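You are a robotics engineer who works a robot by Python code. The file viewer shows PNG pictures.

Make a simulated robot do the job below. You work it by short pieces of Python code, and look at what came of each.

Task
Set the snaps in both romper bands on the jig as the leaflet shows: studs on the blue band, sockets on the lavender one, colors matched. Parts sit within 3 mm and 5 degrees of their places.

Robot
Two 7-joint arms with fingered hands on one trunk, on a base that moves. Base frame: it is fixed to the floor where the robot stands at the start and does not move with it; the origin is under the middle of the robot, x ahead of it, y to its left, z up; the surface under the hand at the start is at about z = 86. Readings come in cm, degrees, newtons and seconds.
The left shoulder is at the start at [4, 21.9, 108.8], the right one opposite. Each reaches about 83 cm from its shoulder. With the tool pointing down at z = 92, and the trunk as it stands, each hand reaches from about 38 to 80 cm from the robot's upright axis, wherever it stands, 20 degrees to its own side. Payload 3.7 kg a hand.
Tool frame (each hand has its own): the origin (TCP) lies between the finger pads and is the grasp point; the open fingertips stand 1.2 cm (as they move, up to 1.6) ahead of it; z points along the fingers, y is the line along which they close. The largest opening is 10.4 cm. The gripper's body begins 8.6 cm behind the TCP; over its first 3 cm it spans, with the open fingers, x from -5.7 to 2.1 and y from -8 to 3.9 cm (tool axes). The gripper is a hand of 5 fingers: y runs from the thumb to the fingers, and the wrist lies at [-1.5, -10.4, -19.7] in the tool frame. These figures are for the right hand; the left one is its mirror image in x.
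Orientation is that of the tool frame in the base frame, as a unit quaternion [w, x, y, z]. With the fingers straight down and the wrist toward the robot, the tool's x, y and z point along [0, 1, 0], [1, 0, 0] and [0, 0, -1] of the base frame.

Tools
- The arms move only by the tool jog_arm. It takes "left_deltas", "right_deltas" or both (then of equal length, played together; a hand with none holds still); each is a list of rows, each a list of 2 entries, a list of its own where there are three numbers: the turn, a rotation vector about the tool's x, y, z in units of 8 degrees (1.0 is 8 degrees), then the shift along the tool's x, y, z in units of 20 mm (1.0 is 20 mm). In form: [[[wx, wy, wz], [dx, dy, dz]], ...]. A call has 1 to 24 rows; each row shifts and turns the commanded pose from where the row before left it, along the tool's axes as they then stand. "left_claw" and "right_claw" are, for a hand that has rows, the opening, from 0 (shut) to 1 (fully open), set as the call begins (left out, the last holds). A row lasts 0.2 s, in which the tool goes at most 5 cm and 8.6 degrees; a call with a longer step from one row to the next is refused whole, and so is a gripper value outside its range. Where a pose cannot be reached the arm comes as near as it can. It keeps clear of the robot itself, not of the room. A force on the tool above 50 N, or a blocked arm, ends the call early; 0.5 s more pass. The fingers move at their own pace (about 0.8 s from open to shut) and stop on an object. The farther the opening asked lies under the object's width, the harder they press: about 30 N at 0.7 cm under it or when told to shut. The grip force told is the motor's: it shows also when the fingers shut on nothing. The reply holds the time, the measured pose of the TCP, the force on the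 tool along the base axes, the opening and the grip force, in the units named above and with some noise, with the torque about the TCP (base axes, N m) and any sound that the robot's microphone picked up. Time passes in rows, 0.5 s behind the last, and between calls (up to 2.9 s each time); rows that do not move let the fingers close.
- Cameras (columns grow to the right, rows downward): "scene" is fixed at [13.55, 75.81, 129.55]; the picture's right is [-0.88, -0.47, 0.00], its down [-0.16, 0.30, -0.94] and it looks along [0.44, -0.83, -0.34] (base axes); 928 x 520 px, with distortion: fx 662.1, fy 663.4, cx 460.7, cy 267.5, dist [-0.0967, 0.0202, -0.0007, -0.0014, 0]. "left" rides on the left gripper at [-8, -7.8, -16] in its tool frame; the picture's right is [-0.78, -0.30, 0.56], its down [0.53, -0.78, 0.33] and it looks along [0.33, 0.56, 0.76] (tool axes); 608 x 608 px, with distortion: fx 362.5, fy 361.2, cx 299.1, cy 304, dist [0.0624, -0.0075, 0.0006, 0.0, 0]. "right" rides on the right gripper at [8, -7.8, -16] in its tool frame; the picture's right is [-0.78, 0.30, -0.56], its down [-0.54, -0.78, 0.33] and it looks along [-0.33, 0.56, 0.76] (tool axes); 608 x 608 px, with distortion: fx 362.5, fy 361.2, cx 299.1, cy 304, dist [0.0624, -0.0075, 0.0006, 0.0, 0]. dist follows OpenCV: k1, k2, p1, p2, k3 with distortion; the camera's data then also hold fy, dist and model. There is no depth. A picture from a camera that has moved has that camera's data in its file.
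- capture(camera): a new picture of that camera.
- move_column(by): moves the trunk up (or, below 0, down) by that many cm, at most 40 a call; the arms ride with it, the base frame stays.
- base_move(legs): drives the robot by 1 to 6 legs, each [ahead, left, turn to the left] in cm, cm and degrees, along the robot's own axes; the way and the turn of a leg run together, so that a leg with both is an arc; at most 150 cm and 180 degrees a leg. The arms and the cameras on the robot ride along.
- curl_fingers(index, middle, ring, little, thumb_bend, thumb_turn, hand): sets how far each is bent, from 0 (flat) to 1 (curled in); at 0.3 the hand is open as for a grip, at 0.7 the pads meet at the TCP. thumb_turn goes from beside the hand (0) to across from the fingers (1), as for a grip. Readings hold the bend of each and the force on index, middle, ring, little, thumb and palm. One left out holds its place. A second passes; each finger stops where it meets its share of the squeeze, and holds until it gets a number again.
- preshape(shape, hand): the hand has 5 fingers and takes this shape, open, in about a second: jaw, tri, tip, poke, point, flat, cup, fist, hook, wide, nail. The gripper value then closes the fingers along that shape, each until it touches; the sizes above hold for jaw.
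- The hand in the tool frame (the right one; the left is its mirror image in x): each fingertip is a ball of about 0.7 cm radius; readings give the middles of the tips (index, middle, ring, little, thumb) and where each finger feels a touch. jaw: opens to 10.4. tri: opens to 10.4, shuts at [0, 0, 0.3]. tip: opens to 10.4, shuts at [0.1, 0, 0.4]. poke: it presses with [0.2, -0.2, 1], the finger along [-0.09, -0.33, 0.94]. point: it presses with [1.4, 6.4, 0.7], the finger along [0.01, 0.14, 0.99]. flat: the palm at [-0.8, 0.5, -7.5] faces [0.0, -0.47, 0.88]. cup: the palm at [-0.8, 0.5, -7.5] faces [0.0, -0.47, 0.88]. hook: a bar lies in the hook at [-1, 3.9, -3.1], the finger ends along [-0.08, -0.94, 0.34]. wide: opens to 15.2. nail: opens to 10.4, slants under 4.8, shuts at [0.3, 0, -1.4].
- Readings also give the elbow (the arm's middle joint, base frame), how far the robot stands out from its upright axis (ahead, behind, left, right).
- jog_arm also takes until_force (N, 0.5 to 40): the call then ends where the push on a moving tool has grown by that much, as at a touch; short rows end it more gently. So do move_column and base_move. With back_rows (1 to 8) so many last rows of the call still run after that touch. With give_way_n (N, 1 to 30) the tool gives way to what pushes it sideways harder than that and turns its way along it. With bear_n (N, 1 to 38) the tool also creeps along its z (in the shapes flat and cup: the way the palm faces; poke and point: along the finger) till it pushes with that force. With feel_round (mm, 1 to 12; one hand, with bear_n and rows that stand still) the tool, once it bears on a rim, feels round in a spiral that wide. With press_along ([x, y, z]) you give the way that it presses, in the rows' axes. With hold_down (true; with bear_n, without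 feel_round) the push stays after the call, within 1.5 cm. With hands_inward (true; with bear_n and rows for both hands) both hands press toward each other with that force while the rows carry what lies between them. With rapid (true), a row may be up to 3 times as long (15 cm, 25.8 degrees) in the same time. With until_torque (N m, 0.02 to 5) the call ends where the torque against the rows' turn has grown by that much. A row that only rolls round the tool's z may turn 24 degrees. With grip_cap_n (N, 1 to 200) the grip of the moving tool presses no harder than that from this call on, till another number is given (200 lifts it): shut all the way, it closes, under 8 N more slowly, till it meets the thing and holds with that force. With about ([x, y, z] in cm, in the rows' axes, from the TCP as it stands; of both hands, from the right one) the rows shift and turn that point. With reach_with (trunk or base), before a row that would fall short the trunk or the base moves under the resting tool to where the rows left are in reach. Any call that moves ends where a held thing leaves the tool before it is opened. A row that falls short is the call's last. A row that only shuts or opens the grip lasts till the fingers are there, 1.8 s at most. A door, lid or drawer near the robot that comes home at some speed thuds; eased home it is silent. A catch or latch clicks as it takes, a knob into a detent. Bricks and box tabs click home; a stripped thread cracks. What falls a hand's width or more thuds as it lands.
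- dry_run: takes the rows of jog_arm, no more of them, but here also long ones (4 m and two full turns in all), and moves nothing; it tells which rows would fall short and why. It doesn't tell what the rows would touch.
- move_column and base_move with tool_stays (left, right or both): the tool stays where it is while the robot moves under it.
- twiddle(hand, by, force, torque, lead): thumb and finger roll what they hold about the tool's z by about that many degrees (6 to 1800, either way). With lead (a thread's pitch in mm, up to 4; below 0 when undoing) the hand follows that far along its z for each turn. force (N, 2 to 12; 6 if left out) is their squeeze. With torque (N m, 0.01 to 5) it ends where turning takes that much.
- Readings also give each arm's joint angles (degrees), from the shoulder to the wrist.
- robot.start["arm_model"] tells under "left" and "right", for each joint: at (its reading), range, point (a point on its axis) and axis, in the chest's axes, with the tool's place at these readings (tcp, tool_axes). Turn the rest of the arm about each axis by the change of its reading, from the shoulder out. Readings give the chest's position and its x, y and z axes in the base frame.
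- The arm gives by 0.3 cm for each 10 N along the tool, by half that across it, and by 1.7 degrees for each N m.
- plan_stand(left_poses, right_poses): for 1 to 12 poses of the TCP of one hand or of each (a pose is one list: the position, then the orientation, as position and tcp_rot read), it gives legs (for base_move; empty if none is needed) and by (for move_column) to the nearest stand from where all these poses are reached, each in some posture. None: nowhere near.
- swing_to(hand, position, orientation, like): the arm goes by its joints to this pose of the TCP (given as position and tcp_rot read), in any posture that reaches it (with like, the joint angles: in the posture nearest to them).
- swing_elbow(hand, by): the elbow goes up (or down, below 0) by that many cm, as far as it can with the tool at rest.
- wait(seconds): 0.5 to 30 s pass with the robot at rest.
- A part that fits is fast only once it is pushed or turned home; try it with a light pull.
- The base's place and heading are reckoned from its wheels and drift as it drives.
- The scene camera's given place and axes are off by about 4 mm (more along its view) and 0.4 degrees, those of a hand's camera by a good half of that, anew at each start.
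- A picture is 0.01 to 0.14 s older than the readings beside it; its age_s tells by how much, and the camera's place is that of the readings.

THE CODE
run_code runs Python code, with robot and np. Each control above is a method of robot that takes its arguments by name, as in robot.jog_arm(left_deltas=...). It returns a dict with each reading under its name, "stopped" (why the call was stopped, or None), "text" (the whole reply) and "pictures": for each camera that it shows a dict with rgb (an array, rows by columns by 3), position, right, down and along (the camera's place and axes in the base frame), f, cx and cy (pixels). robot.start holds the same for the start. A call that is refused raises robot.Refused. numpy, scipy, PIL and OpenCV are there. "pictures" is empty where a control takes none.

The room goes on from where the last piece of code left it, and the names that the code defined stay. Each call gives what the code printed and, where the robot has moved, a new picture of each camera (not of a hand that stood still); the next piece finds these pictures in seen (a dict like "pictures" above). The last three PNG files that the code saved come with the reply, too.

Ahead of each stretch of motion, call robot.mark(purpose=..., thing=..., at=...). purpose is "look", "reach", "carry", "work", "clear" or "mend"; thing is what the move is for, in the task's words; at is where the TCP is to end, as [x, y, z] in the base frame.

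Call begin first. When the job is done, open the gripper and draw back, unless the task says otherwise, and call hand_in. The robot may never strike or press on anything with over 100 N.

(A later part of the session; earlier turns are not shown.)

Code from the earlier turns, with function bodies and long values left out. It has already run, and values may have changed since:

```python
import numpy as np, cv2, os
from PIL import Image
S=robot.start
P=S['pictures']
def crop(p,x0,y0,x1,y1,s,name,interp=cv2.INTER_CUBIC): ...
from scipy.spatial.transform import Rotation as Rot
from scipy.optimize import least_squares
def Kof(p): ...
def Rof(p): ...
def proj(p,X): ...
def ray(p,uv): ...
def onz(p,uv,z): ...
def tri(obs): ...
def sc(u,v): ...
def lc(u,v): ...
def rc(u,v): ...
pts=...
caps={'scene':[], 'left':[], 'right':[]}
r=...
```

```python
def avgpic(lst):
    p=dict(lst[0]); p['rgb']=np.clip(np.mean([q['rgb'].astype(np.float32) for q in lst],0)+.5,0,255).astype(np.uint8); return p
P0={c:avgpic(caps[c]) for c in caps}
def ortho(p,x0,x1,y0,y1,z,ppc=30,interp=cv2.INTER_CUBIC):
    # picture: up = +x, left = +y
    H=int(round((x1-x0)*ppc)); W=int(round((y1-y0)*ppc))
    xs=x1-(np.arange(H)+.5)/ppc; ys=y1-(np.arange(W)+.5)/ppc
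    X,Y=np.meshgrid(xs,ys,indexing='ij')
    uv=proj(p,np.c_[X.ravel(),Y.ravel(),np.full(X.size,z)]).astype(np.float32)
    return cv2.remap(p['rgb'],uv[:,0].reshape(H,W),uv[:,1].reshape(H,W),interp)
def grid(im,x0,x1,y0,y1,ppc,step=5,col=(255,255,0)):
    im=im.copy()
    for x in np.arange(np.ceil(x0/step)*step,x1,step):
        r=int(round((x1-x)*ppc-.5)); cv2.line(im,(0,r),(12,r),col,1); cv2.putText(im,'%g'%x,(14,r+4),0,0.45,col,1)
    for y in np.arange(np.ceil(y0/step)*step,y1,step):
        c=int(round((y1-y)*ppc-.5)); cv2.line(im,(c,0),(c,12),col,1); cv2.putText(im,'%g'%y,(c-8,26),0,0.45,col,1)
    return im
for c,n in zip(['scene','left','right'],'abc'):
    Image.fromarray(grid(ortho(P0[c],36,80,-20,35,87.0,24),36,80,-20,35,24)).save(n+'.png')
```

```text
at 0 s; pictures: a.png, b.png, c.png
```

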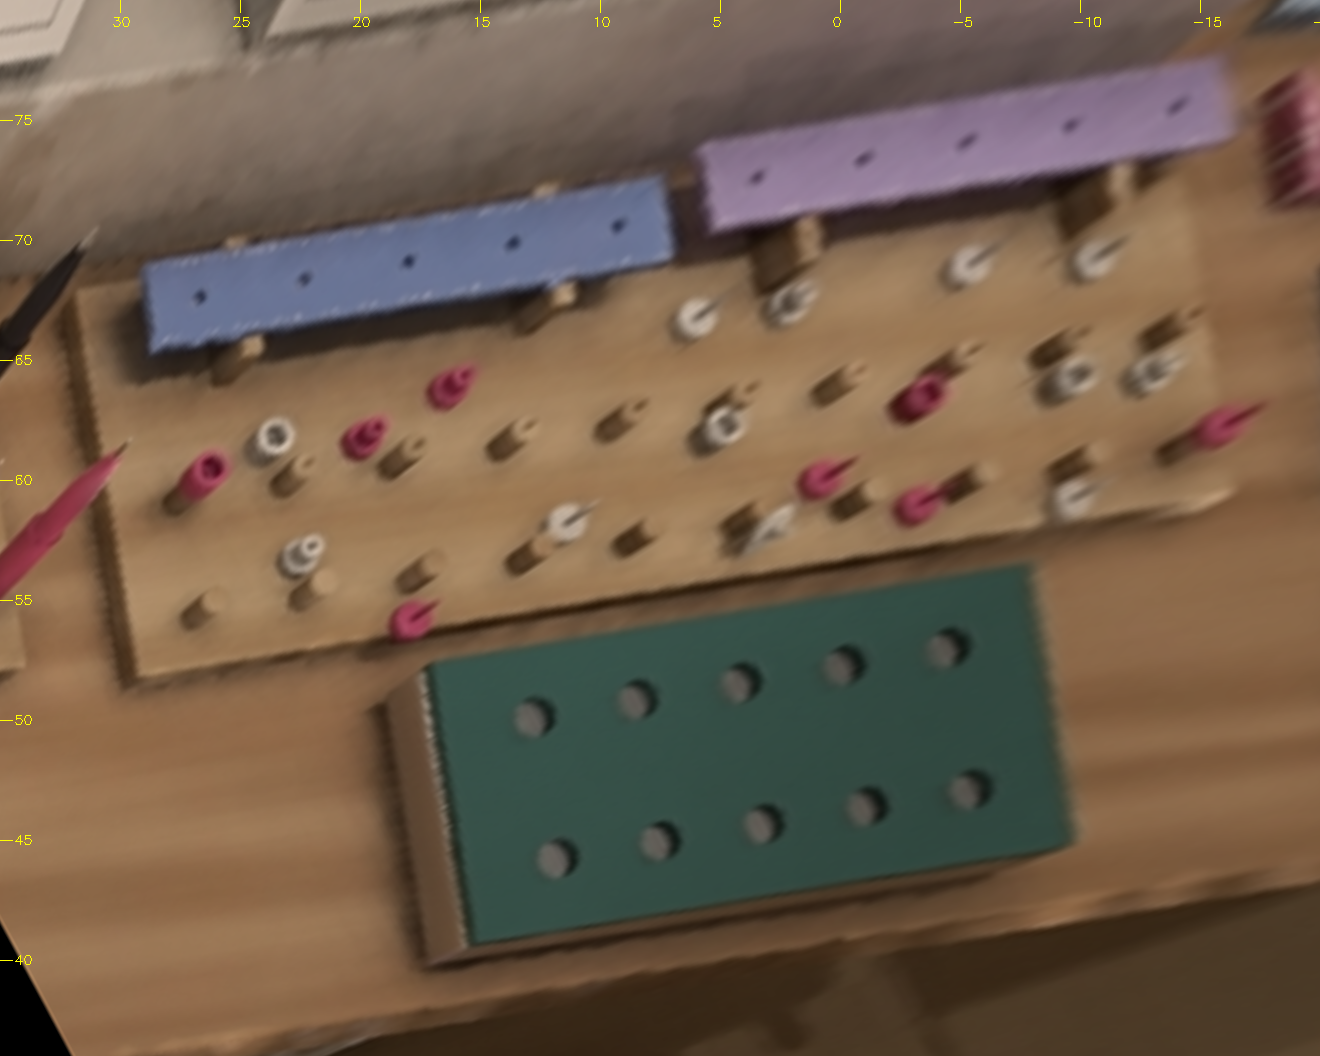

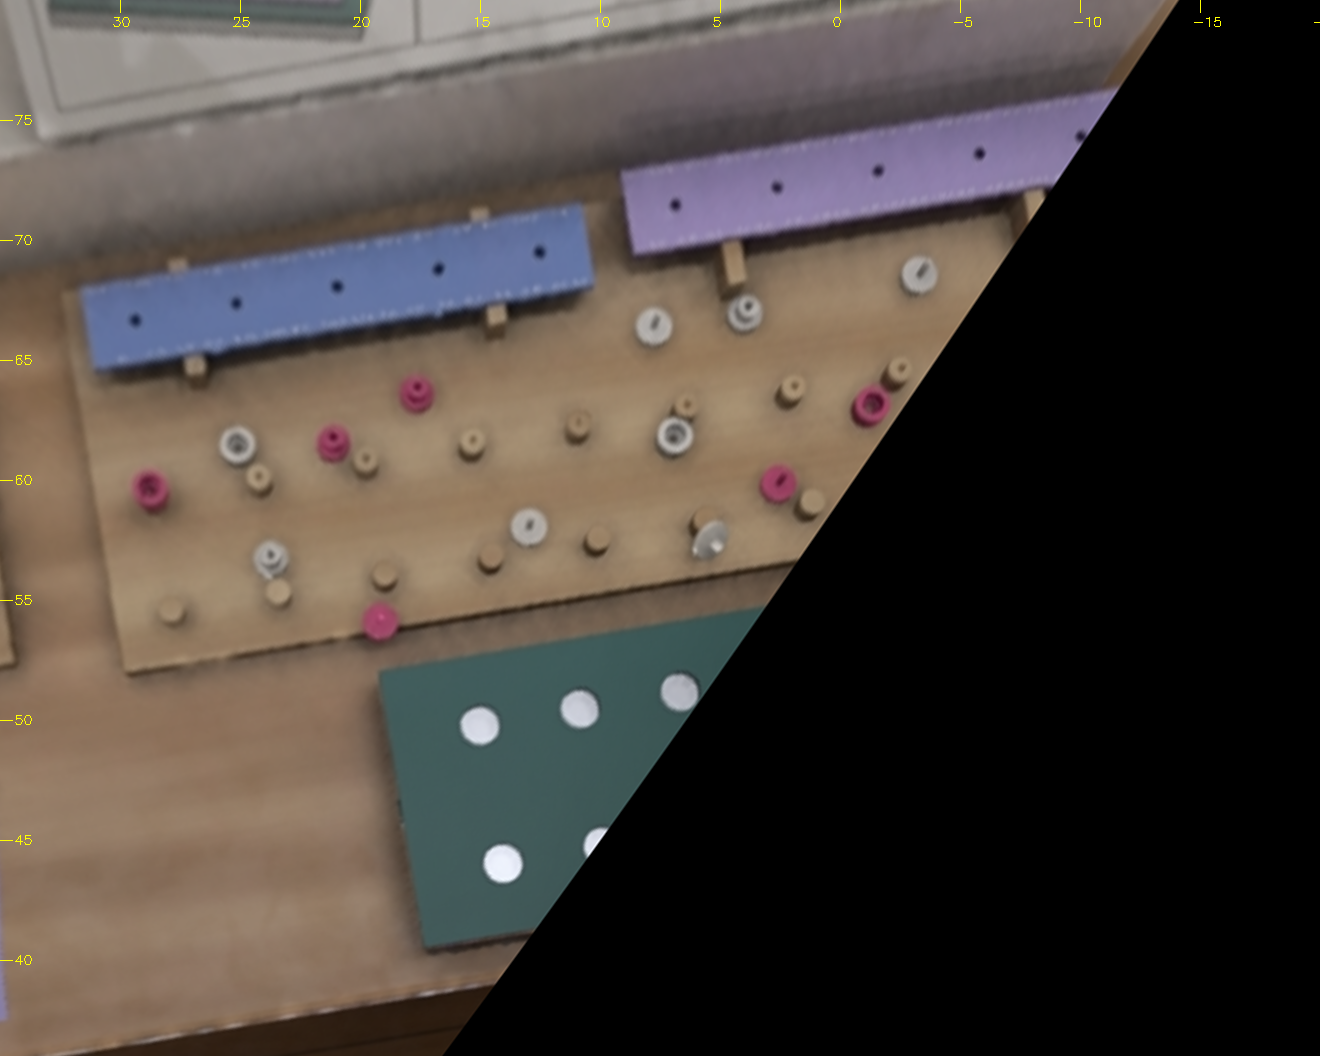

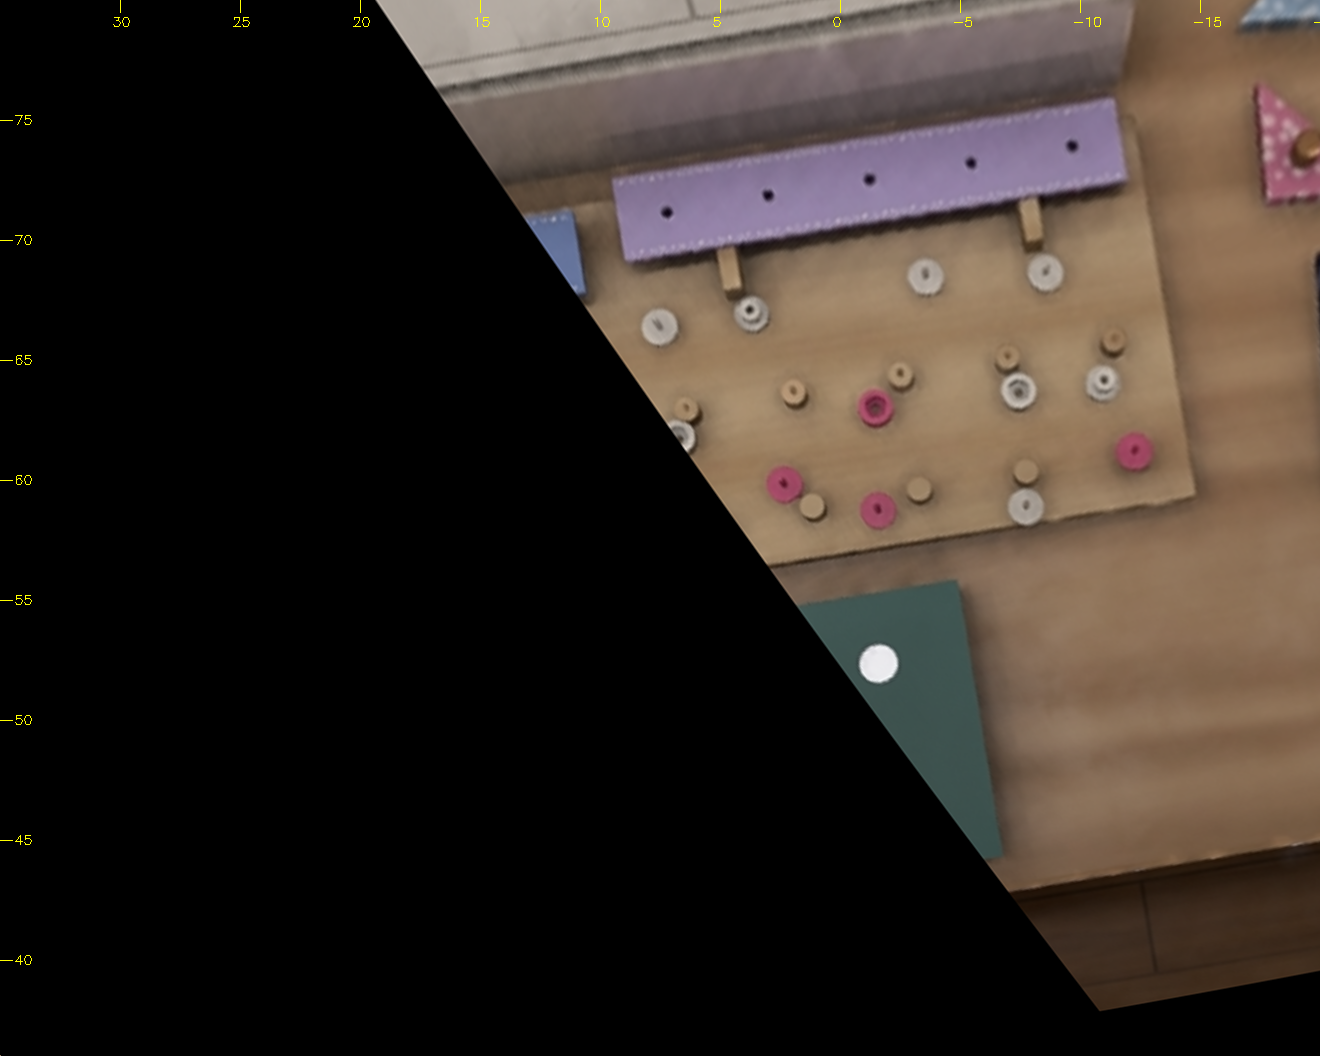

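```python
from scipy import ndimage as ndi
def patch(p,X,half,ppc=60,interp=cv2.INTER_CUBIC):
    n=int(round(2*half*ppc))
    xs=X[0]+half-(np.arange(n)+.5)/ppc; ys=X[1]+half-(np.arange(n)+.5)/ppc
    XX,YY=np.meshgrid(xs,ys,indexing='ij')
    uv=proj(p,np.c_[XX.ravel(),YY.ravel(),np.full(XX.size,X[2])]).astype(np.float32)
    h,w=p['rgb'].shape[:2]
    ok=(uv[:,0].min()>=0)&(uv[:,1].min()>=0)&(uv[:,0].max()<=w-1)&(uv[:,1].max()<=h-1)
    im=cv2.remap(p['rgb'].astype(np.float32),uv[:,0].reshape(n,n),uv[:,1].reshape(n,n),interp)
    return im,XX,YY,ok
def find_dark(p,X,half=0.7,it=3):
    X=np.array(X,float)
    for k in range(it):
        im,XX,YY,ok=patch(p,X,half,40)
        if not ok: return None
        g=im.sum(2); rr=np.hypot(XX-X[0],YY-X[1])
        bg=np.median(g[(rr>half*.7)&(rr<half)]); gs=ndi.gaussian_filter(g,2)
        gm=np.where(rr<half*.85,gs,1e9); i=np.unravel_index(gm.argmin(),g.shape)
        if g[i]>0.75*bg: return None
        w=np.clip(bg-g-0.3*(bg-g[i]),0,None)
        lab,_=ndi.label(w>0); w=w*(lab==lab[i])
        X[0]=(w*XX).sum()/w.sum(); X[1]=(w*YY).sum()/w.sum()
    return X
def fitcirc(pt,r0=None,c0=None):
    c0=pt.mean(0) if c0 is None else c0
    if r0 is None:
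        f=lambda q: np.hypot(*(pt-q[:2]).T)-q[2]
        s=least_squares(f,np.r_[c0,np.hypot(*(pt-c0).T).mean()],loss='soft_l1',f_scale=0.01); return s.x,np.std(s.fun)
    f=lambda q: np.hypot(*(pt-q[:2]).T)-r0
    s=least_squares(f,c0,loss='soft_l1',f_scale=0.01); return np.r_[s.x,r0],np.std(s.fun)
def radial(p,X,rs,na=72):
    an=np.arange(na)*2*np.pi/na
    XX=X[0]+np.outer(np.cos(an),rs); YY=X[1]+np.outer(np.sin(an),rs)
    uv=proj(p,np.c_[XX.ravel(),YY.ravel(),np.full(XX.size,X[2])]).astype(np.float32)
    h,w=p['rgb'].shape[:2]
    ok=((uv[:,0]>=1)&(uv[:,1]>=1)&(uv[:,0]<=w-2)&(uv[:,1]<=h-2)).reshape(XX.shape).all(1)
    im=cv2.remap(p['rgb'].astype(np.float32),uv[:,0].reshape(XX.shape),uv[:,1].reshape(XX.shape),cv2.INTER_CUBIC)
    return an,im,ok
def o2w(u,v,z=87.0): return np.array([80-(v+.5)/24,35-(u+.5)/24,z])
clicks={
'scene':{'b0':(200,297),'b1':(304,279),'b2':(408,261),'b3':(513,243),'b4':(618,226),'l0':(757,177),'l1':(864,159),'l2':(967,141),'l3':(1072,125),'l4':(1178,106)},
'left':{'b0':(135,320),'b1':(236,303),'b2':(337,286),'b3':(438,269),'b4':(539,252),'l0':(675,205),'l1':(777,187),'l2':(878,170),'l3':(979,153)},
'right':{'l0':(667,212),'l1':(768,195),'l2':(869,179),'l3':(971,162),'l4':(1072,146)}}
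OBS={c:{} for c in clicks}
for c in clicks:
    for k,(u,v) in clicks[c].items():
        X=find_dark(P0[c],o2w(u,v))
        if X is not None: OBS[c][k]=proj(P0[c],X)[0]
        print(c,k,X)
ims=[]
for c,(u,v) in [('scene',(533,717)),('scene',(947,648)),('left',(479,725)),('left',(502,863)),('right',(878,663))]:
    im,_,_,_=patch(P0[c],o2w(u,v),1.4,90); ims.append(np.clip(im,0,255).astype(np.uint8))
Image.fromarray(np.hstack(ims)).save('a.png')
```

```text
scene b0 [67.64 26.63 87.  ]
scene b1 [68.37 22.29 87.  ]
scene b2 [69.11 17.97 87.  ]
scene b3 [69.87 13.61 87.  ]
scene b4 [70.59  9.24 87.  ]
scene l0 [72.61  3.44 87.  ]
scene l1 [73.37 -0.99 87.  ]
scene l2 [74.11 -5.3  87.  ]
scene l3 [74.78 -9.63 87.  ]
scene l4 [ 75.58 -14.06  87.  ]
left b0 [66.65 29.35 87.  ]
left b1 [67.36 25.15 87.  ]
left b2 [68.06 20.95 87.  ]
left b3 [68.78 16.72 87.  ]
left b4 [69.49 12.51 87.  ]
left l0 [71.46  6.85 87.  ]
left l1 [72.18  2.62 87.  ]
left l2 [72.88 -1.6  87.  ]
left l3 [73.6  -5.83 87.  ]
right l0 [71.14  7.2  87.  ]
right l1 [71.86  2.99 87.  ]
right l2 [72.52 -1.24 87.  ]
right l3 [73.2  -5.47 87.  ]
right l4 [73.91 -9.68 87.  ]
at 0 s; pictures: a.png
```

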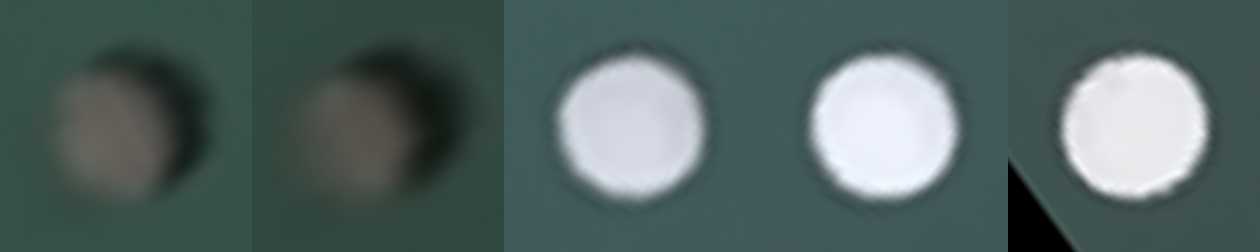

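```python
def find_pocket(p,X,half=1.3,it=3):
    X=np.array(X,float)
    for k in range(it):
        im,XX,YY,ok=patch(p,X,half,40)
        if not ok: return None
        g=im[...,0]; rr=np.hypot(XX-X[0],YY-X[1])
        bg=np.median(g[(rr>half*.85)&(rr<half)]); fg=np.median(g[rr<0.4])
        if fg<bg+20: return None
        w=np.clip((g-bg)/(fg-bg)*2.5-0.75,0,1)*(rr<half*.9)
        X[0]=(w*XX).sum()/w.sum(); X[1]=(w*YY).sum()/w.sum()
    return X,np.sqrt(w.sum()/1600/np.pi)
cl2={'scene':{'F0':(530,718),'F1':(633,701),'F2':(737,684),'F3':(840,666),'F4':(944,650),'N0':(553,860),'N1':(656,843),'N2':(760,825),'N3':(863,808),'N4':(966,791)},
'left':{'F0':(479,725),'F1':(579,709),'N0':(502,863)},'right':{'F4':(878,663)}}
for c in cl2:
    for k,(u,v) in cl2[c].items():
        r=find_pocket(P0[c],o2w(u,v))
        if r is not None: OBS[c][k]=proj(P0[c],r[0])[0]
        print(c,k,r)
man={'scene':{'jFL':(428,663),'jNL':(470,945),'jFR':(1031,563),'jNR':(1076,843),'bNL':(137,675),'bNR':(1232,492),
   'w0':(696,318),'w1':(968,266),'w2':(1093,261),'w3':(566,523),'w4':(1072,498),'p0':(820,480),'p1':(914,505),'p2':(411,621)},
 'left':{'jFL':(379,672),'jNL':(425,946),'bNL':(126,670),'w0':(654,326),'w1':(919,275),'w3':(529,526),'p0':(778,483),'p2':(380,622)},
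 'right':{'jFR':(958,580),'jNR':(1003,855),'bNR':(1196,494),'w0':(659,327),'w1':(925,276),'w2':(1045,272),'w4':(1025,507),'p0':(783,484),'p1':(878,510)}}
for c in man:
    for k,(u,v) in man[c].items(): OBS[c][k]=proj(P0[c],o2w(u,v))[0]
def corr(p,d):
    q=dict(p); R=Rot.from_rotvec(np.radians(d[3:])).as_matrix()@Rof(p)
    q['position']=p['position']+d[:3]; q['right'],q['down'],q['along']=R.T; return q
names=sorted({k for c in OBS for k in OBS[c]})
free=[k for k in names if k[0] in 'wp' or k[:2] in('bN','jF','jN')]
def model(x):
    L={}
    pitch,zb,zj,gap,zc,zbd,dj=x[:7]
    for nm,o in (('b',7),('l',10)):
        cx,cy,a=x[o:o+3]; u=np.array([np.sin(a),-np.cos(a)])
        for i in range(5): L[nm+str(i)]=np.r_[np.array([cx,cy])+(i-2)*pitch*u,zb]
    cx,cy,a=x[13:16]; u=np.array([np.sin(a),-np.cos(a)]); v=np.array([np.cos(a),np.sin(a)])
    for i in range(5):
        L['F%d'%i]=np.r_[np.array([cx,cy])+(i-2)*pitch*u+gap/2*v,zj-dj]
        L['N%d'%i]=np.r_[np.array([cx,cy])+(i-2)*pitch*u-gap/2*v,zj-dj]
    for j,k in enumerate(free):
        L[k]=np.r_[x[16+2*j:18+2*j], zj if k[0]=='j' else zbd if k[0]=='b' else zc]
    return L
cams=['scene','left','right']
x0=[4.1,88.6,88,5.7,87.3,87.1,0.08, 66.4,20.9,0.16, 71.4,-1.2,0.16, 47.5,6,0.16]
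for k in free:
    c=[c for c in cams if k in OBS[c]][-1]; x0+=list(onz(P0[c],OBS[c][k],87.3)[0,:2])
nx=len(x0); x0=np.r_[x0,np.zeros(18)]
def res(x):
    L=model(x); out=[]
    for i,c in enumerate(cams):
        d=x[nx+6*i:nx+6*i+6]; q=corr(P0[c],d)
        for k,uv in OBS[c].items():
            out+=list((proj(q,L[k])[0]-uv)/(0.5 if k in free else 0.2))
        s=1 if c=='scene' else 0.55
        out+=list(d/np.array([.3,.3,.3,.3,.3,.3])/s)
    out.append((x[6]-0.08)/0.03)
    return np.array(out)
s=least_squares(res,x0); x=s.x
print(np.sqrt(np.mean(s.fun**2)),x[:16],np.degrees(x[[9,12,15]])); print(x[nx:].reshape(3,6))
cov=np.linalg.inv(s.jac.T@s.jac); print(np.sqrt(np.diag(cov))[:16])
L0=model(x)
for k in L0: print(k,L0[k])
PC={c:corr(P0[c],x[nx+6*i:nx+6*i+6]) for i,c in enumerate(cams)}
```

```text
scene F0 (array([49.98, 12.96, 87.  ]), np.float32(0.6027502))
scene F1 (array([50.7 ,  8.67, 87.  ]), np.float32(0.56496835))
scene F2 (array([51.41,  4.38, 87.  ]), np.float32(0.56896013))
scene F3 (array([52.11,  0.12, 87.  ]), np.float32(0.55758446))
scene F4 (array([52.83, -4.2 , 87.  ]), np.float32(0.58548605))
scene N0 (array([44.13, 12.  , 87.  ]), np.float32(0.62205905))
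scene N1 (array([44.84,  7.73, 87.  ]), np.float32(0.58317244))
scene N2 (array([45.53,  3.42, 87.  ]), np.float32(0.56806725))
scene N3 (array([46.24, -0.84, 87.  ]), np.float32(0.55540115))
scene N4 (array([46.96, -5.14, 87.  ]), np.float32(0.5716792))
left F0 (array([49.75, 15.  , 87.  ]), np.float32(0.7739186))
left F1 (array([50.44, 10.85, 87.  ]), np.float32(0.7644136))
left N0 (array([44.01, 14.04, 87.  ]), np.float32(0.7873199))
right F4 None
0.3750480344295802 [ 4.19 88.01 87.43  5.79 86.86 86.46  0.08 67.3  20.84  0.17 71.98 -1.25  0.16 48.05  6.24  0.16] [9.47 9.4  9.39]
[[ 0.34  0.14 -0.27  0.32  0.14  0.19]
 [-0.1  -0.07  0.07  0.04  0.   -0.09]
 [-0.    0.02  0.01  0.01 -0.01  0.14]]
[0.02 0.23 0.23 0.03 0.23 0.24 0.03 0.19 0.14 0.   0.21 0.17 0.   0.15 0.14 0.  ]
b0 [65.92 29.1  88.01]
b1 [66.61 24.97 88.01]
b2 [67.3  20.84 88.01]
b3 [67.99 16.71 88.01]
b4 [68.68 12.58 88.01]
l0 [70.61  7.02 88.01]
l1 [71.29  2.89 88.01]
l2 [71.98 -1.25 88.01]
l3 [72.66 -5.38 88.01]
l4 [73.35 -9.51 88.01]
F0 [49.54 14.97 87.35]
N0 [43.83 14.03 87.35]
F1 [50.23 10.84 87.35]
N1 [44.52  9.9  87.35]
F2 [50.91  6.71 87.35]
N2 [45.2   5.77 87.35]
F3 [51.59  2.58 87.35]
N3 [45.88  1.63 87.35]
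F4 [52.28 -1.55 87.35]
N4 [46.57 -2.5  87.35]
bNL [52.2  29.82 86.46]
bNR [ 59.57 -14.92  86.46]
jFL [51.76 19.15 87.43]
jFR [55.73 -4.91 87.43]
jNL [40.4  17.28 87.43]
jNR [44.39 -6.78 87.43]
p0 [59.82  2.43 86.86]
p1 [58.78 -1.51 86.86]
p2 [54.03 19.08 86.86]
w0 [66.38  7.62 86.86]
w1 [68.52 -3.49 86.86]
w2 [68.7  -8.5  86.86]
w3 [58.03 12.83 86.86]
w4 [58.92 -7.67 86.86]
at 0 s; pictures: none, as the robot has not moved
```

```python
R0=np.array([[0,1,0],[1,0,0],[0,0,-1.]]).T
def Ryaw(psi): return Rot.from_euler('z',psi,degrees=True).as_matrix()@R0
def q2R(q): return Rot.from_quat([q[1],q[2],q[3],q[0]]).as_matrix()
def R2q(R):
    q=Rot.from_matrix(R).as_quat(); return [q[3],q[0],q[1],q[2]]
ST={'last':S}
def pose(h,r=None):
    r=r or ST['last']; return np.array(r[h+'_position'],float),q2R(r[h+'_tcp_rot'])
def rows_from(p,R,way):
    rows=[]
    for p2,R2 in way:
        d=R.T@(p2-p)/2.0; w=Rot.from_matrix(R.T@R2).as_rotvec(degrees=True)/8
        rows.append([[float(a) for a in w],[float(a) for a in d]]); p,R=p2,R2
    return rows
def dry(h,way):
    p,R=pose(h); r=robot.dry_run(**{h+'_deltas':rows_from(p,R,[(np.array(a,float),b) for a,b in way])}); return r
r=dry('right',[([66,0,95],Ryaw(9.4)),([68.5,-3.5,86.5],Ryaw(9.4))]); print(r)
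for h in ['right','left']:
  for pos in ([72,-1.2,86.5],[67.3,20.8,86.5],[59,28,86.5],[60,-12,86.5],[44,14,87],[46.5,-2.5,87]):
    out=[]
    for psi in (-90,-60,-30,0,30,60,90,120):
        if h=='left': psi=-psi
        t=dry(h,[([pos[0],pos[1],95],Ryaw(psi)),(pos,Ryaw(psi))])['text']
        out.append((psi,'short' not in t))
    print(h,pos,[a for a,b in out if b])
print(t)
```

```text
{'stopped': None, 'text': 'every row is in reach\nright fingertips at the last pose, as now bent (base frame): [[74.0, -2.1, 86.3], [74.4, -3.8, 86.2], [74.6, -5.4, 86.6], [74.7, -6.9, 88.5], [62.5, -4.6, 86.4]]', 'every row is in reach': '', 'right fingertips at the last pose, as now bent (base frame)': [[74.0, -2.1, 86.3], [74.4, -3.8, 86.2], [74.6, -5.4, 86.6], [74.7, -6.9, 88.5], [62.5, -4.6, 86.4]], 'pictures': {}}
right [72, -1.2, 86.5] [0]
right [67.3, 20.8, 86.5] []
right [59, 28, 86.5] []
right [60, -12, 86.5] [-90, -60, -30, 0, 30]
right [44, 14, 87] [-30, 0, 30, 60]
right [46.5, -2.5, 87] [-90, -60, -30, 0, 30, 60]
left [72, -1.2, 86.5] []
left [67.3, 20.8, 86.5] []
left [59, 28, 86.5] [30, 0, -30, -60]
left [60, -12, 86.5] []
left [44, 14, 87] [0, -30, -60, -90, -120]
left [46.5, -2.5, 87] []
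left hand would fall short: row 1, 2 (row 1: joint 1, 2 at its end (1 is at the shoulder); short by 8.8 cm and 27.0 degrees; another posture of the arm reaches the last pose; with reach_with the robot looks for a place from which the rows are in reach)
left fingertips at the last pose, as now bent (base frame): [[43.2, -7.4, 86.6], [44.6, -8.3, 86.5], [46.0, -9.2, 86.9], [47.5, -9.7, 88.8], [49.5, 2.5, 86.7]]
at 0 s; pictures: scene
```

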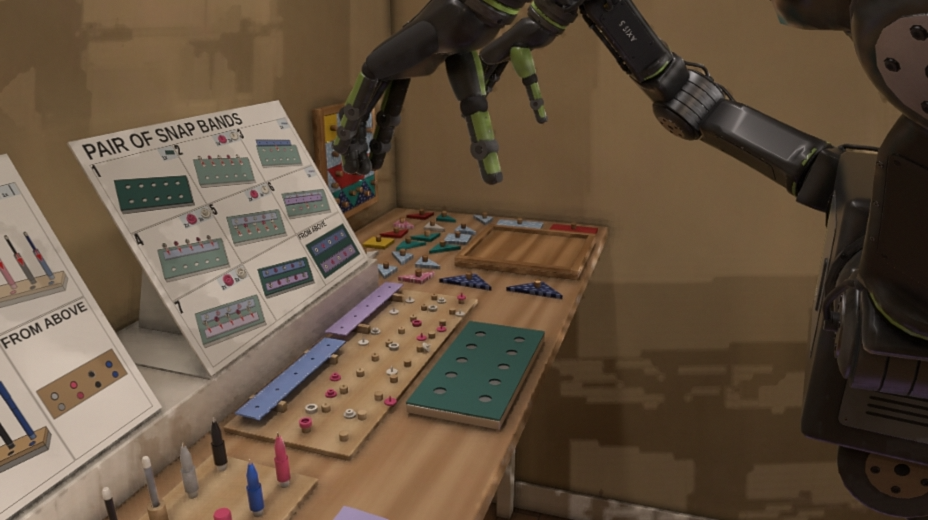

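```python
for h,pos,psi in [('right',[67.3,20.8,86.5],10),('right',[59,28,86.5],10),('right',[59,28,86.5],40),('right',[72,-1.2,86.5],30),('right',[60,-12,86.5],60),('right',[44,14,87],-60),('left',[67.3,20.8,86.5],10),('left',[46.5,-2.5,87],0),('left',[58,12.8,87],0)]:
    print(h,pos,psi,dry(h,[([pos[0],pos[1],95],Ryaw(psi)),(pos,Ryaw(psi))])['text'].split('\n')[0])
AM=S['arm_model']
def fk(h,q,links=False):
    m=AM[h]; R=np.eye(3); t=np.zeros(3); pts=[];axs=[]
    for i in range(7):
        a=np.array(m['axis'][i]); a=a/np.linalg.norm(a); p=np.array(m['point'][i])
        pts.append(R@p+t); axs.append(R@a)
        Ri=Rot.from_rotvec(a*np.radians(q[i]-m['at'][i])).as_matrix()
        t=R@(p-Ri@p)+t; R=R@Ri
    T=R@np.array(m['tcp'])+t; RT=R@np.array(m['tool_axes']).T
    return (T,RT,np.array(pts),np.array(axs)) if links else (T,RT)
for h in ('right','left'):
    T,RT,pp,ax=fk(h,S[h+'_joint angles'],True); print(pp, np.linalg.norm(np.diff(pp,axis=0),axis=1))
poses=[[67.3,20.8,86.5],[72,-1.2,86.5],[59,28,86.5],[60,-12,86.5],[44,14,87],[46.5,-2.5,87]]
print(robot.plan_stand(right_poses=[list(p)+R2q(Ryaw(9.4)) for p in poses]))
```

```text
right [67.3, 20.8, 86.5] 10 right hand would fall short: row 1, 2 (row 1: joint 2 at its end (1 is at the shoulder); short by 8.6 cm and 2.0 degrees; no clear posture reaches the last pose from here; it does with the base 7.1 cm ahead and 7.1 to the left; with reach_with the robot looks for a place from which the rows are in reach)
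right [59, 28, 86.5] 10 right hand would fall short: row 1, 2 (row 1: joint 2 at its end (1 is at the shoulder); short by 9.5 cm and 2.0 degrees; no clear posture reaches the last pose from here; it does with the base 7.1 cm ahead and 7.1 to the left; it does with the tool turned by [25.0, -17.0, 0.0] degrees about the base axes; with reach_with the robot looks for a place from which the rows are in reach)
right [59, 28, 86.5] 40 right hand would fall short: row 1, 2 (row 1: joint 2 at its end (1 is at the shoulder); short by 6.7 cm and 5.0 degrees; no clear posture reaches the last pose from here; it does with the base 10.0 cm ahead and 0.0 to the left; it does with the tool turned by [19.0, -23.0, 0.0] degrees about the base axes; with reach_with the robot looks for a place from which the rows are in reach)
right [72, -1.2, 86.5] 30 right hand would fall short: row 1, 2 (row 1: joint 7 at its end (1 is at the shoulder); short by 4.1 cm and 4.0 degrees; another posture of the arm reaches the last pose; with reach_with the robot looks for a place from which the rows are in reach)
right [60, -12, 86.5] 60 right hand would fall short: row 1, 2 (row 1: joint 7 at its end (1 is at the shoulder); short by 8.3 cm and 21.0 degrees; another posture of the arm reaches the last pose; with reach_with the robot looks for a place from which the rows are in reach)
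right [44, 14, 87] -60 right hand would fall short: row 1, 2 (row 1: joint 2, 6 at its end (1 is at the shoulder); short by 1.2 cm and 2.0 degrees; no clear posture reaches the last pose from here; it does with the base 7.1 cm ahead and 7.1 to the left; it does with the tool turned by [13.0, 8.0, 0.0] degrees about the base axes; with reach_with the robot looks for a place from which the rows are in reach)
left [67.3, 20.8, 86.5] 10 left hand would fall short: row 1, 2 (row 1: joint 1, 2 at its end (1 is at the shoulder); short by 4.0 cm and 1.0 degrees; another posture of the arm reaches the last pose; with reach_with the robot looks for a place from which the rows are in reach)
left [46.5, -2.5, 87] 0 left hand would fall short: row 1, 2 (row 1: joint 1, 2 at its end (1 is at the shoulder); short by 12.8 cm and 0.0 degrees; another posture of the arm reaches the last pose; with reach_with the robot looks for a place from which the rows are in reach)
left [58, 12.8, 87] 0 left hand would fall short: row 1, 2 (row 1: joint 1, 2 at its end (1 is at the shoulder); short by 0.9 cm and 0.0 degrees; another posture of the arm reaches the last pose; with reach_with the robot looks for a place from which the rows are in reach)
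[[  3.85 -15.14   0.05]
 [  3.85 -21.99   0.05]
 [ 12.04 -26.12   2.56]
 [ 31.58 -34.21   9.63]
 [ 36.66 -29.04  15.9 ]
 [ 44.06 -15.62  28.61]
 [ 47.38 -15.61  24.22]] [ 6.85  9.51 22.29  9.59 19.9   5.5 ]
[[ 3.85 14.98  0.08]
 [ 3.85 21.84  0.08]
 [ 4.25 28.75  6.61]
 [ 6.9  44.1  22.55]
 [15.1  40.38 25.83]
 [31.54 29.81 29.62]
 [34.85 29.82 25.23]] [ 6.86  9.52 22.29  9.58 19.91  5.5 ]
{'stopped': None, 'text': 'legs: [[7.5, 22.5, 0.0]]\nby: 0.0', 'legs': [[7.5, 22.5, 0.0]], 'by': 0.0, 'pictures': {}}
at 0 s; pictures: scene
```

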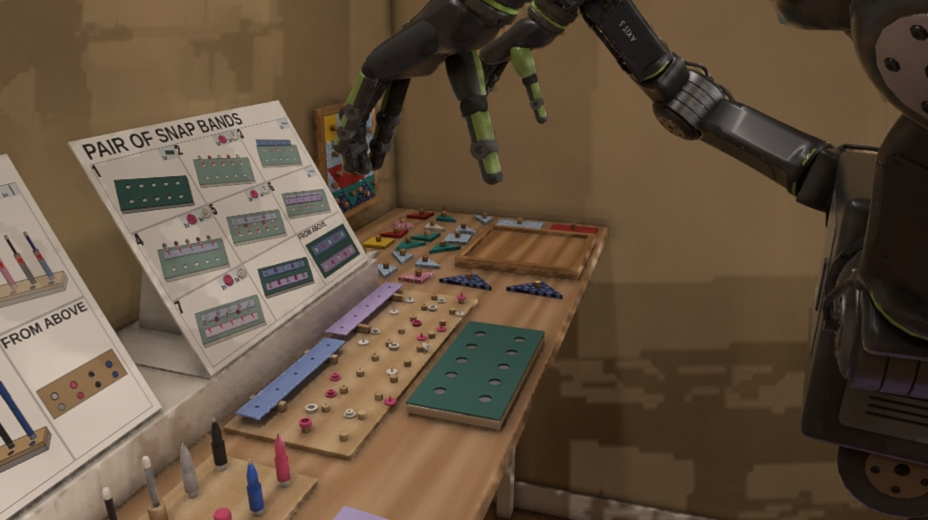

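```python
def rodr(a,t):
    K=np.array([[0,-a[2],a[1]],[a[2],0,-a[0]],[-a[1],a[0],0]]); return np.eye(3)+np.sin(t)*K+(1-np.cos(t))*K@K
AX={h:np.array(AM[h]['axis'])/np.linalg.norm(AM[h]['axis'],axis=1,keepdims=True) for h in AM}
PT={h:np.array(AM[h]['point']) for h in AM}
def fk(h,q):
    m=AM[h]; R=np.eye(3); t=np.zeros(3); pts=np.zeros((7,3));axs=np.zeros((7,3))
    for i in range(7):
        a=AX[h][i]; p=PT[h][i]; pts[i]=R@p+t; axs[i]=R@a
        Ri=rodr(a,np.radians(q[i]-m['at'][i])); t=R@(p-Ri@p)+t; R=R@Ri
    return R@np.array(m['tcp'])+t,R@np.array(m['tool_axes']).T,pts,axs
def ik(h,p,R,q0,chest,it=60,center=0.3):
    lim=np.array(AM[h]['range']); q=np.array(q0,float); p=np.array(p,float)-chest
    mid=lim.mean(1); hw=(lim[:,1]-lim[:,0])/2
    for k in range(it):
        T,RT,pts,axs=fk(h,q)
        e=np.r_[p-T,20*Rot.from_matrix(R@RT.T).as_rotvec()]
        J=np.r_[np.cross(axs,T-pts).T,20*axs.T]
        Jp=J.T@np.linalg.inv(J@J.T+0.5*np.eye(6))
        u=(q-mid)/hw; g=-np.sign(u)*np.abs(u)**7*center*(k<it-8)
        dq=Jp@e+(np.eye(7)-np.linalg.pinv(J)@J)@g
        dq=dq*min(1,0.3/max(1e-9,np.abs(dq).max())); q=np.clip(q+np.degrees(dq),lim[:,0],lim[:,1])
    T,RT,pts,_=fk(h,q); err=np.linalg.norm(np.r_[p-T,20*Rot.from_matrix(R@RT.T).as_rotvec()])
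    return q,err,np.min(np.minimum(q-lim[:,0],lim[:,1]-q)),pts+chest
seeds={'A':[70,20,-40,70,-112,100,-135],'B':[70,20,-40,70,70,-100,45]}
targets={'w0':[66.4,7.6],'w2':[68.7,-8.5],'lav':[72,-1.2],'blue':[67.3,20.8],'sockP':[59.5,28.7],'stW':[56.8,23.7],'p3':[60.8,-12.2],'N0':[43.8,14],'N4':[46.6,-2.5]}
for chest in ([0.13,0,108.7],[7.6,22.5,108.7]):
  print('chest',chest)
  for sn,sd in seeds.items():
    for k,t in targets.items():
        o=[]
        for psi in range(-90,151,30):
            q,err,mg,pts=ik('right',t+[87],Ryaw(psi),sd,np.array(chest),it=40)
            if err<0.1: o.append('%d(%d)'%(psi,mg))
        print(sn,k,' '.join(o))
```

```text
chest [0.13, 0, 108.7]
A w0 0(12) 30(9)
A w2 -30(27) 0(37)
A lav 0(14)
A blue 
A sockP 
A stW 
A p3 -90(11) -60(22) -30(34) 0(41) 30(13)
A N0 -30(4) 0(15) 30(25) 60(26)
A N4 -90(13) -60(20) -30(26) 0(30) 30(30) 60(5)
B w0 0(11) 30(16)
B w2 -30(26) 0(34) 30(35) 60(14)
B lav 0(13)
B blue 
B sockP 
B stW 
B p3 -90(8) -60(17) -30(24) 0(34) 30(43) 60(40) 90(27)
B N0 -30(5) 0(16) 30(25) 60(29) 90(27) 120(20) 150(7)
B N4 -90(11) -60(19) -30(22) 0(26) 30(30) 60(38) 90(37) 120(27) 150(16)
chest [7.6, 22.5, 108.7]
A w0 -90(13) -60(22) -30(33) 0(40) 30(13)
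A w2 -90(17) -60(27) -30(38) 0(29)
A lav -90(16) -60(27) -30(40) 0(35)
A blue -60(15) -30(27) 0(38) 30(27)
A sockP -60(7) -30(17) 0(29) 30(37) 60(1)
A stW -90(9) -60(16) -30(26) 0(36) 30(39) 60(3)
A p3 -90(15) -60(22) -30(33) 0(29)
A N0 -90(20) -60(23) -30(12) 0(4) 30(4) 60(12)
A N4 -90(14) -60(13) -30(5) 0(4) 30(12)
B w0 -90(11) -60(18) -30(23) 0(34) 30(42) 60(39) 90(27)
B w2 -90(12) -60(19) -30(30) 0(42) 30(43) 60(32)
B lav -90(10) -60(19) -30(29) 0(41) 30(44) 60(35)
B blue -60(14) -30(22) 0(32) 30(40) 60(38) 90(30)
B sockP -60(7) -30(19) 0(28) 30(36) 60(36) 90(32) 120(22)
B stW -90(9) -60(17) -30(22) 0(27) 30(36) 60(41) 90(37) 120(26) 150(12)
B p3 -90(13) -60(17) -30(28) 0(41) 30(44) 60(33) 90(20) 120(5)
B N0 -60(8) -30(12) 0(4) 30(4) 60(12) 90(24) 120(30) 150(23)
B N4 -90(6) -60(13) -30(5) 0(4) 30(12) 60(23) 90(31) 120(21) 150(14)
at 0 s; pictures: none, as the robot has not moved
```

```python
need=[(66.4,7.6,-60),(68.5,-3.5,-70),(68.7,-8.5,-80),(58.9,-7.7,-80),(58.8,-1.5,30),(54,19.1,-80),(64,-10.9,-85),(56.8,23.7,-70),(61.5,25.1,-50),(63,-1.4,30),(59.5,28.7,0),(67.3,20.8,9.4),(72,-1.2,9.4),(43.8,14,-30),(46.6,-2.5,-30),(45.2,5.8,9.4)]
for bx,by,hd,dz in [(7.5,22.5,0,0),(4,20,0,0),(4,24,0,0),(6,18,0,0),(6,20,0,5),(6,20,0,-5),(6,20,0,10),(8,16,0,5),(4,18,9,0),(6,22,-9,0)]:
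    Rb=Rot.from_euler('z',hd,degrees=True).as_matrix(); o=[]
    for x_,y_,psi in need:
        p=Rb.T@(np.array([x_,y_,88.])-[bx,by,108.7+dz])
        q,err,mg,pts=ik('right',p,Ryaw(psi-hd),seeds['A'],np.zeros(3),it=40)
        o.append(int(mg) if err<0.1 else -1)
    print((bx,by,hd,dz),o)
q,err,mg,pts=ik('right',[54,19.1,88],Ryaw(-80),seeds['A'],np.array([6,20,108.7])); print(q,pts)
q,err,mg,pts=ik('right',[45.2,5.8,88],Ryaw(9.4),seeds['A'],np.array([6,20,108.7])); print(q,pts)
```

```text
(7.5, 22.5, 0, 0) [22, 22, 20, 16, 7, 16, 17, 13, 16, 2, 29, 41, 22, 12, 5, 2]
(4, 20, 0, 0) [22, 23, 21, 17, 8, 13, 18, 7, 8, 2, 23, 33, 18, 21, 13, 10]
(4, 24, 0, 0) [23, 24, 22, 17, 0, 15, 19, 14, 16, -1, 30, 39, 12, 16, 12, 9]
(6, 18, 0, 0) [21, 21, 19, 17, 14, 12, 17, 5, 6, 8, 20, 32, 25, 20, 9, 6]
(6, 20, 0, 5) [24, 24, 23, 18, 12, 15, 19, 8, 10, 6, 23, 34, 24, 19, 10, 7]
(6, 20, 0, -5) [20, 19, 17, 15, 9, 13, 15, 8, 10, 4, 24, 35, 20, 18, 9, 6]
(6, 20, 0, 10) [26, 28, 26, 20, 15, 15, 22, 8, 9, 8, 22, 33, 26, 22, 13, 10]
(8, 16, 0, 5) [22, 22, 20, 18, 22, 9, 18, 2, 3, 17, 17, 29, 34, 22, 8, 5]
(4, 18, 9, 0) [20, 20, 18, 14, 13, 14, 15, 13, 18, 8, 31, 44, 26, 17, 6, 3]
(6, 22, -9, 0) [22, 25, 23, 19, 3, 8, 19, 1, 1, -1, 16, 24, 11, 21, 16, 12]
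[ 108.74   -7.53 -118.74   73.22  -78.8   100.42  -27.99] [[  9.85   4.86 108.75]
 [  9.85  -1.99 108.75]
 [ 18.77  -0.75 111.79]
 [ 39.7    3.89 117.91]
 [ 44.43  11.8  115.26]
 [ 50.7   29.13 107.74]
 [ 51.28  25.87 103.34]]
[  88.04   53.6   -90.49  137.94 -128.32   80.63 -101.84] [[  9.85   4.86 108.75]
 [  9.85  -1.99 108.75]
 [ 15.49  -9.65 108.56]
 [ 30.26 -26.33 108.04]
 [ 33.17 -17.2  107.89]
 [ 35.14   2.61 107.73]
 [ 38.4    3.15 103.34]]
at 0 s; pictures: none, as the robot has not moved
```

```python
import itertools
key=[(58.8,-1.5,30),(56.8,23.7,-70),(63,-1.4,28),(46.6,-2.5,-30),(45.2,5.8,9.4),(72,-1.2,9.4),(64,-10.9,-85)]
out=[]
for bx,by,hd,dz in itertools.product([1,3],[16,18,20],[5,9],[0,8]):
    Rb=Rot.from_euler('z',hd,degrees=True).as_matrix(); o=[]
    for x_,y_,psi in key:
        p=Rb.T@(np.array([x_,y_,88.])-[bx,by,108.7+dz])
        q,err,mg,pts=ik('right',p,Ryaw(psi-hd),seeds['A'],np.zeros(3),it=40)
        o.append(int(mg) if err<0.1 else -1)
    out.append((min(o),(bx,by,hd,dz),o))
for o in sorted(out,reverse=True)[:12]: print(o)
```

```text
(10, (1, 18, 9, 8), [13, 14, 10, 15, 12, 22, 21])
(10, (1, 16, 9, 0), [13, 10, 11, 13, 10, 23, 16])
(9, (3, 18, 5, 8), [15, 9, 12, 14, 12, 25, 21])
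(9, (3, 16, 9, 8), [20, 11, 17, 12, 9, 30, 19])
(9, (1, 16, 9, 8), [17, 9, 13, 16, 13, 25, 20])
(8, (3, 20, 9, 8), [12, 16, 9, 11, 8, 24, 20])
(8, (3, 20, 5, 8), [11, 13, 8, 14, 11, 22, 21])
(8, (3, 18, 9, 8), [16, 15, 13, 11, 8, 27, 20])
(8, (3, 18, 5, 0), [12, 10, 9, 11, 8, 22, 16])
(7, (1, 18, 9, 0), [10, 12, 7, 12, 9, 20, 16])
(7, (1, 18, 5, 8), [12, 7, 8, 18, 16, 19, 22])
(6, (3, 16, 9, 0), [16, 11, 14, 9, 6, 27, 15])
at 0 s; pictures: none, as the robot has not moved
```

```python
LOG=[]
def keep(r):
    if 'right_position' in r: ST['last']=r
    LOG.append({k:v for k,v in r.items() if k!='pictures'}); return r
robot.mark(purpose='reach',thing='white snap cap',at=[57.6,11.6,117.4])
r=keep(robot.base_move(legs=[[2.6,16.6,9.0]])); print(r['text'])
r=keep(robot.preshape(shape='nail',hand='right')); print(r['text'])
```

```text
t: 2.1
left_position: [38.67, 51.47, 118.39]
left_tcp_rot: [0.001, 0.651, 0.759, -0.001]
left_wrist_force: [0.2, 0.5, 0.5]
left_moment: [0.0, 0.01, -0.03]
left_opening: 10.39
left_finger_force: 0.0
left_shape: jaw
left_bend: [0.3, 0.3, 0.3, 0.3, 0.3, 0.97]
left_finger forces: [0.0, 0.0, 0.0, 0.0, 0.1, 0.0]
left_fingertips: [[-0.54, 5.8, 0.33], [1.22, 5.86, 0.38], [2.8, 6.0, -0.01], [4.16, 5.72, -1.9], [0.0, -5.92, 0.11]]
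left_joint angles: [-3.6, 133.3, 33.6, 102.6, 119.2, -69.8, 34.4]
left_elbow: [1.85, 61.4, 131.13]
right_position: [57.68, 11.28, 117.37]
right_tcp_rot: [-0.001, 0.651, 0.759, -0.002]
right_wrist_force: [1.2, 0.0, -0.3]
right_moment: [-0.01, 0.0, 0.01]
right_opening: 10.35
right_finger_force: 0.0
right_shape: jaw
right_bend: [0.3, 0.3, 0.3, 0.3, 0.3, 0.97]
right_finger forces: [0.0, 0.1, 0.0, 0.0, 0.0, 0.1]
right_fingertips: [[0.67, 5.79, 0.24], [-1.15, 5.9, 0.34], [-2.82, 6.0, -0.01], [-4.26, 5.7, -1.83], [0.1, -5.84, 0.17]]
right_joint angles: [107.0, 25.6, -59.3, 78.6, -112.7, 106.6, -135.3]
right_elbow: [38.1, -11.88, 118.38]
trunk travel left (down, up): [-32.5, 14.6]
robot x, y, heading: [1.34, 16.93, 8.9]
stands out: [62.5, 38.7, 52.3, 41.9]
chest position: [1.43, 16.87, 108.72]
chest axes: [[0.9884, 0.1519, -0.0015], [-0.1519, 0.9884, -0.001], [0.0013, 0.0012, 1.0]]
t: 3.0
left_position: [38.69, 51.42, 118.4]
left_tcp_rot: [0.001, 0.652, 0.759, -0.001]
left_wrist_force: [-0.3, -0.2, 0.6]
left_moment: [0.02, -0.03, -0.01]
left_opening: 10.39
left_finger_force: 0.1
left_shape: jaw
left_bend: [0.3, 0.3, 0.3, 0.3, 0.3, 0.97]
left_finger forces: [0.1, 0.0, 0.0, 0.0, 0.0, 0.0]
left_fingertips: [[-0.54, 5.8, 0.33], [1.22, 5.86, 0.38], [2.8, 6.0, -0.01], [4.16, 5.72, -1.9], [0.0, -5.92, 0.11]]
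left_joint angles: [-3.7, 133.4, 33.6, 102.6, 119.1, -69.8, 34.4]
left_elbow: [1.85, 61.4, 131.13]
right_position: [57.56, 11.24, 117.36]
right_tcp_rot: [-0.001, 0.651, 0.759, -0.002]
right_wrist_force: [-0.2, -0.5, -0.1]
right_moment: [0.03, 0.03, -0.02]
right_opening: 10.33
right_finger_force: 0.1
right_shape: nail
right_bend: [0.31, 0.92, 0.93, 0.93, 0.3, 0.97]
right_finger forces: [0.0, 0.0, 0.1, 0.0, 0.0, 0.0]
right_fingertips: [[0.15, 5.8, 0.33], [-0.91, -0.26, -4.44], [-2.5, -0.71, -5.23], [-3.7, -0.95, -5.77], [0.1, -5.84, 0.17]]
right_joint angles: [107.0, 25.7, -59.3, 78.6, -112.7, 106.6, -135.3]
right_elbow: [37.88, -12.16, 117.9]
trunk travel left (down, up): [-32.5, 14.6]
robot x, y, heading: [1.34, 16.92, 8.9]
stands out: [61.5, 38.7, 52.3, 41.9]
chest position: [1.42, 16.82, 108.72]
chest axes: [[0.9884, 0.1517, -0.0014], [-0.1517, 0.9884, -0.0007], [0.0012, 0.0009, 1.0]]
at 3 s; pictures: scene, right, left
```

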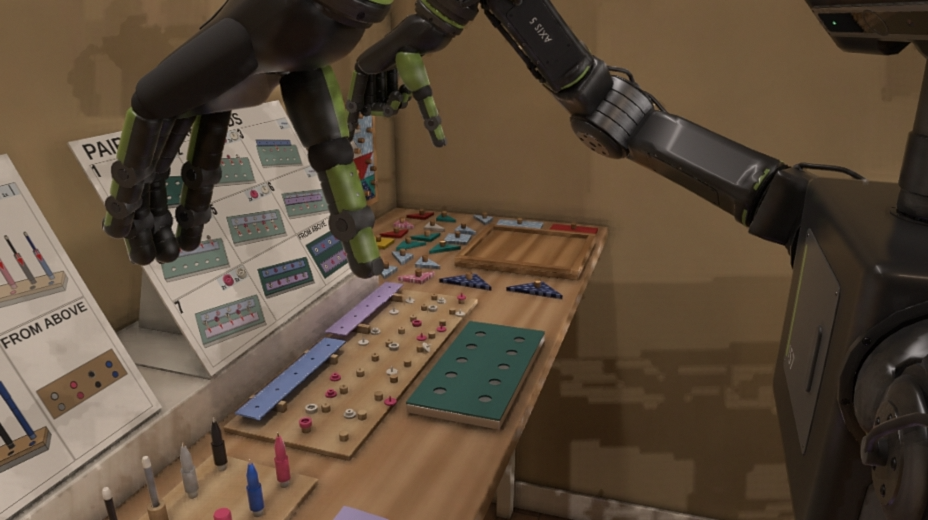

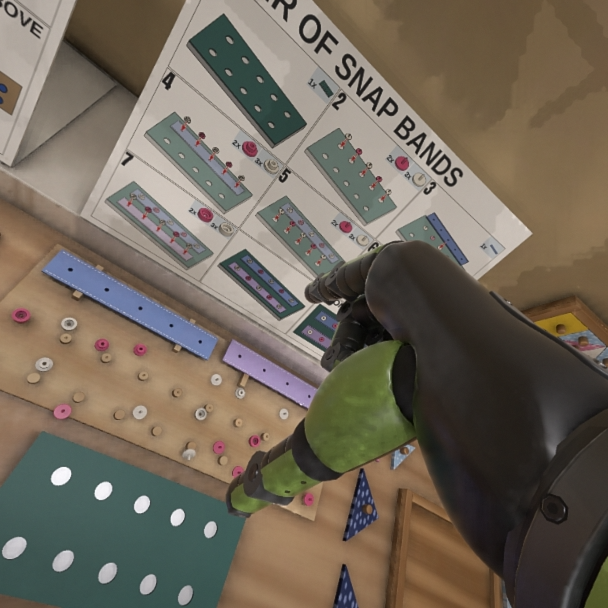

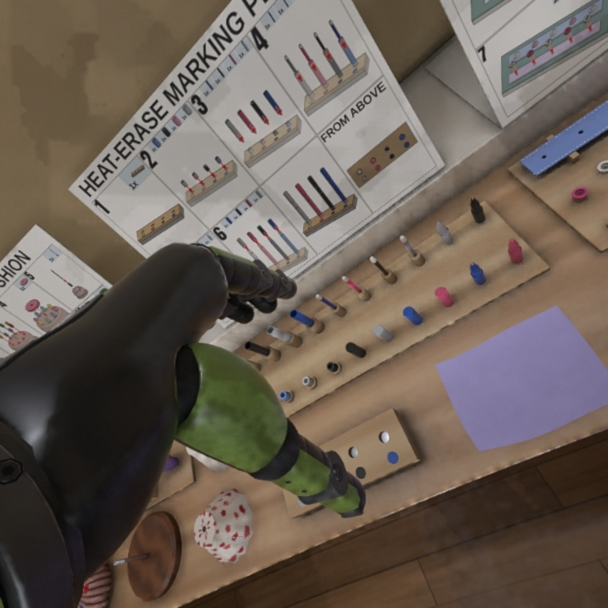

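```python
def grab(c='right',n=6): return avgpic([robot.capture(camera=c)['pictures'][c] for i in range(n)])
VIEWS=[]
def view(tag,n=6):
    p=grab('right',n); p['tag']=tag; p['read']={k:v for k,v in ST['last'].items() if k!='pictures'}; VIEWS.append(p); return p
p=view('over')
print(p['position'],p['along'],p['right'])
pp,RR=pose('right'); print('cam in tool',RR.T@(p['position']-pp), RR.T@Rof(p))
pp,RR=pose('right',S); print('cam in tool',RR.T@(P0['right']['position']-pp))
src=np.float32([[192,-22],[531,236],[380,392],[81,214]])
M=cv2.getPerspectiveTransform(src,np.float32([[0,0],[1500,0],[1500,1100],[0,1100]]))
Image.fromarray(cv2.warpPerspective(p['rgb'],M,(1500,1100),flags=cv2.INTER_CUBIC)).save('a.png')
Image.fromarray(grid(ortho(p,36,80,-20,35,86.8,24),36,80,-20,35,24)).save('b.png')
```

```text
[ 48.75  18.06 133.35] [ 0.6  -0.25 -0.76] [ 0.41 -0.72  0.56]
cam in tool [  8.06  -7.74 -15.97] [[-0.78 -0.53 -0.33]
 [ 0.29 -0.78  0.56]
 [-0.56  0.33  0.76]]
cam in tool [  7.95  -7.74 -15.99]
at 3 s; pictures: a.png, b.png
```

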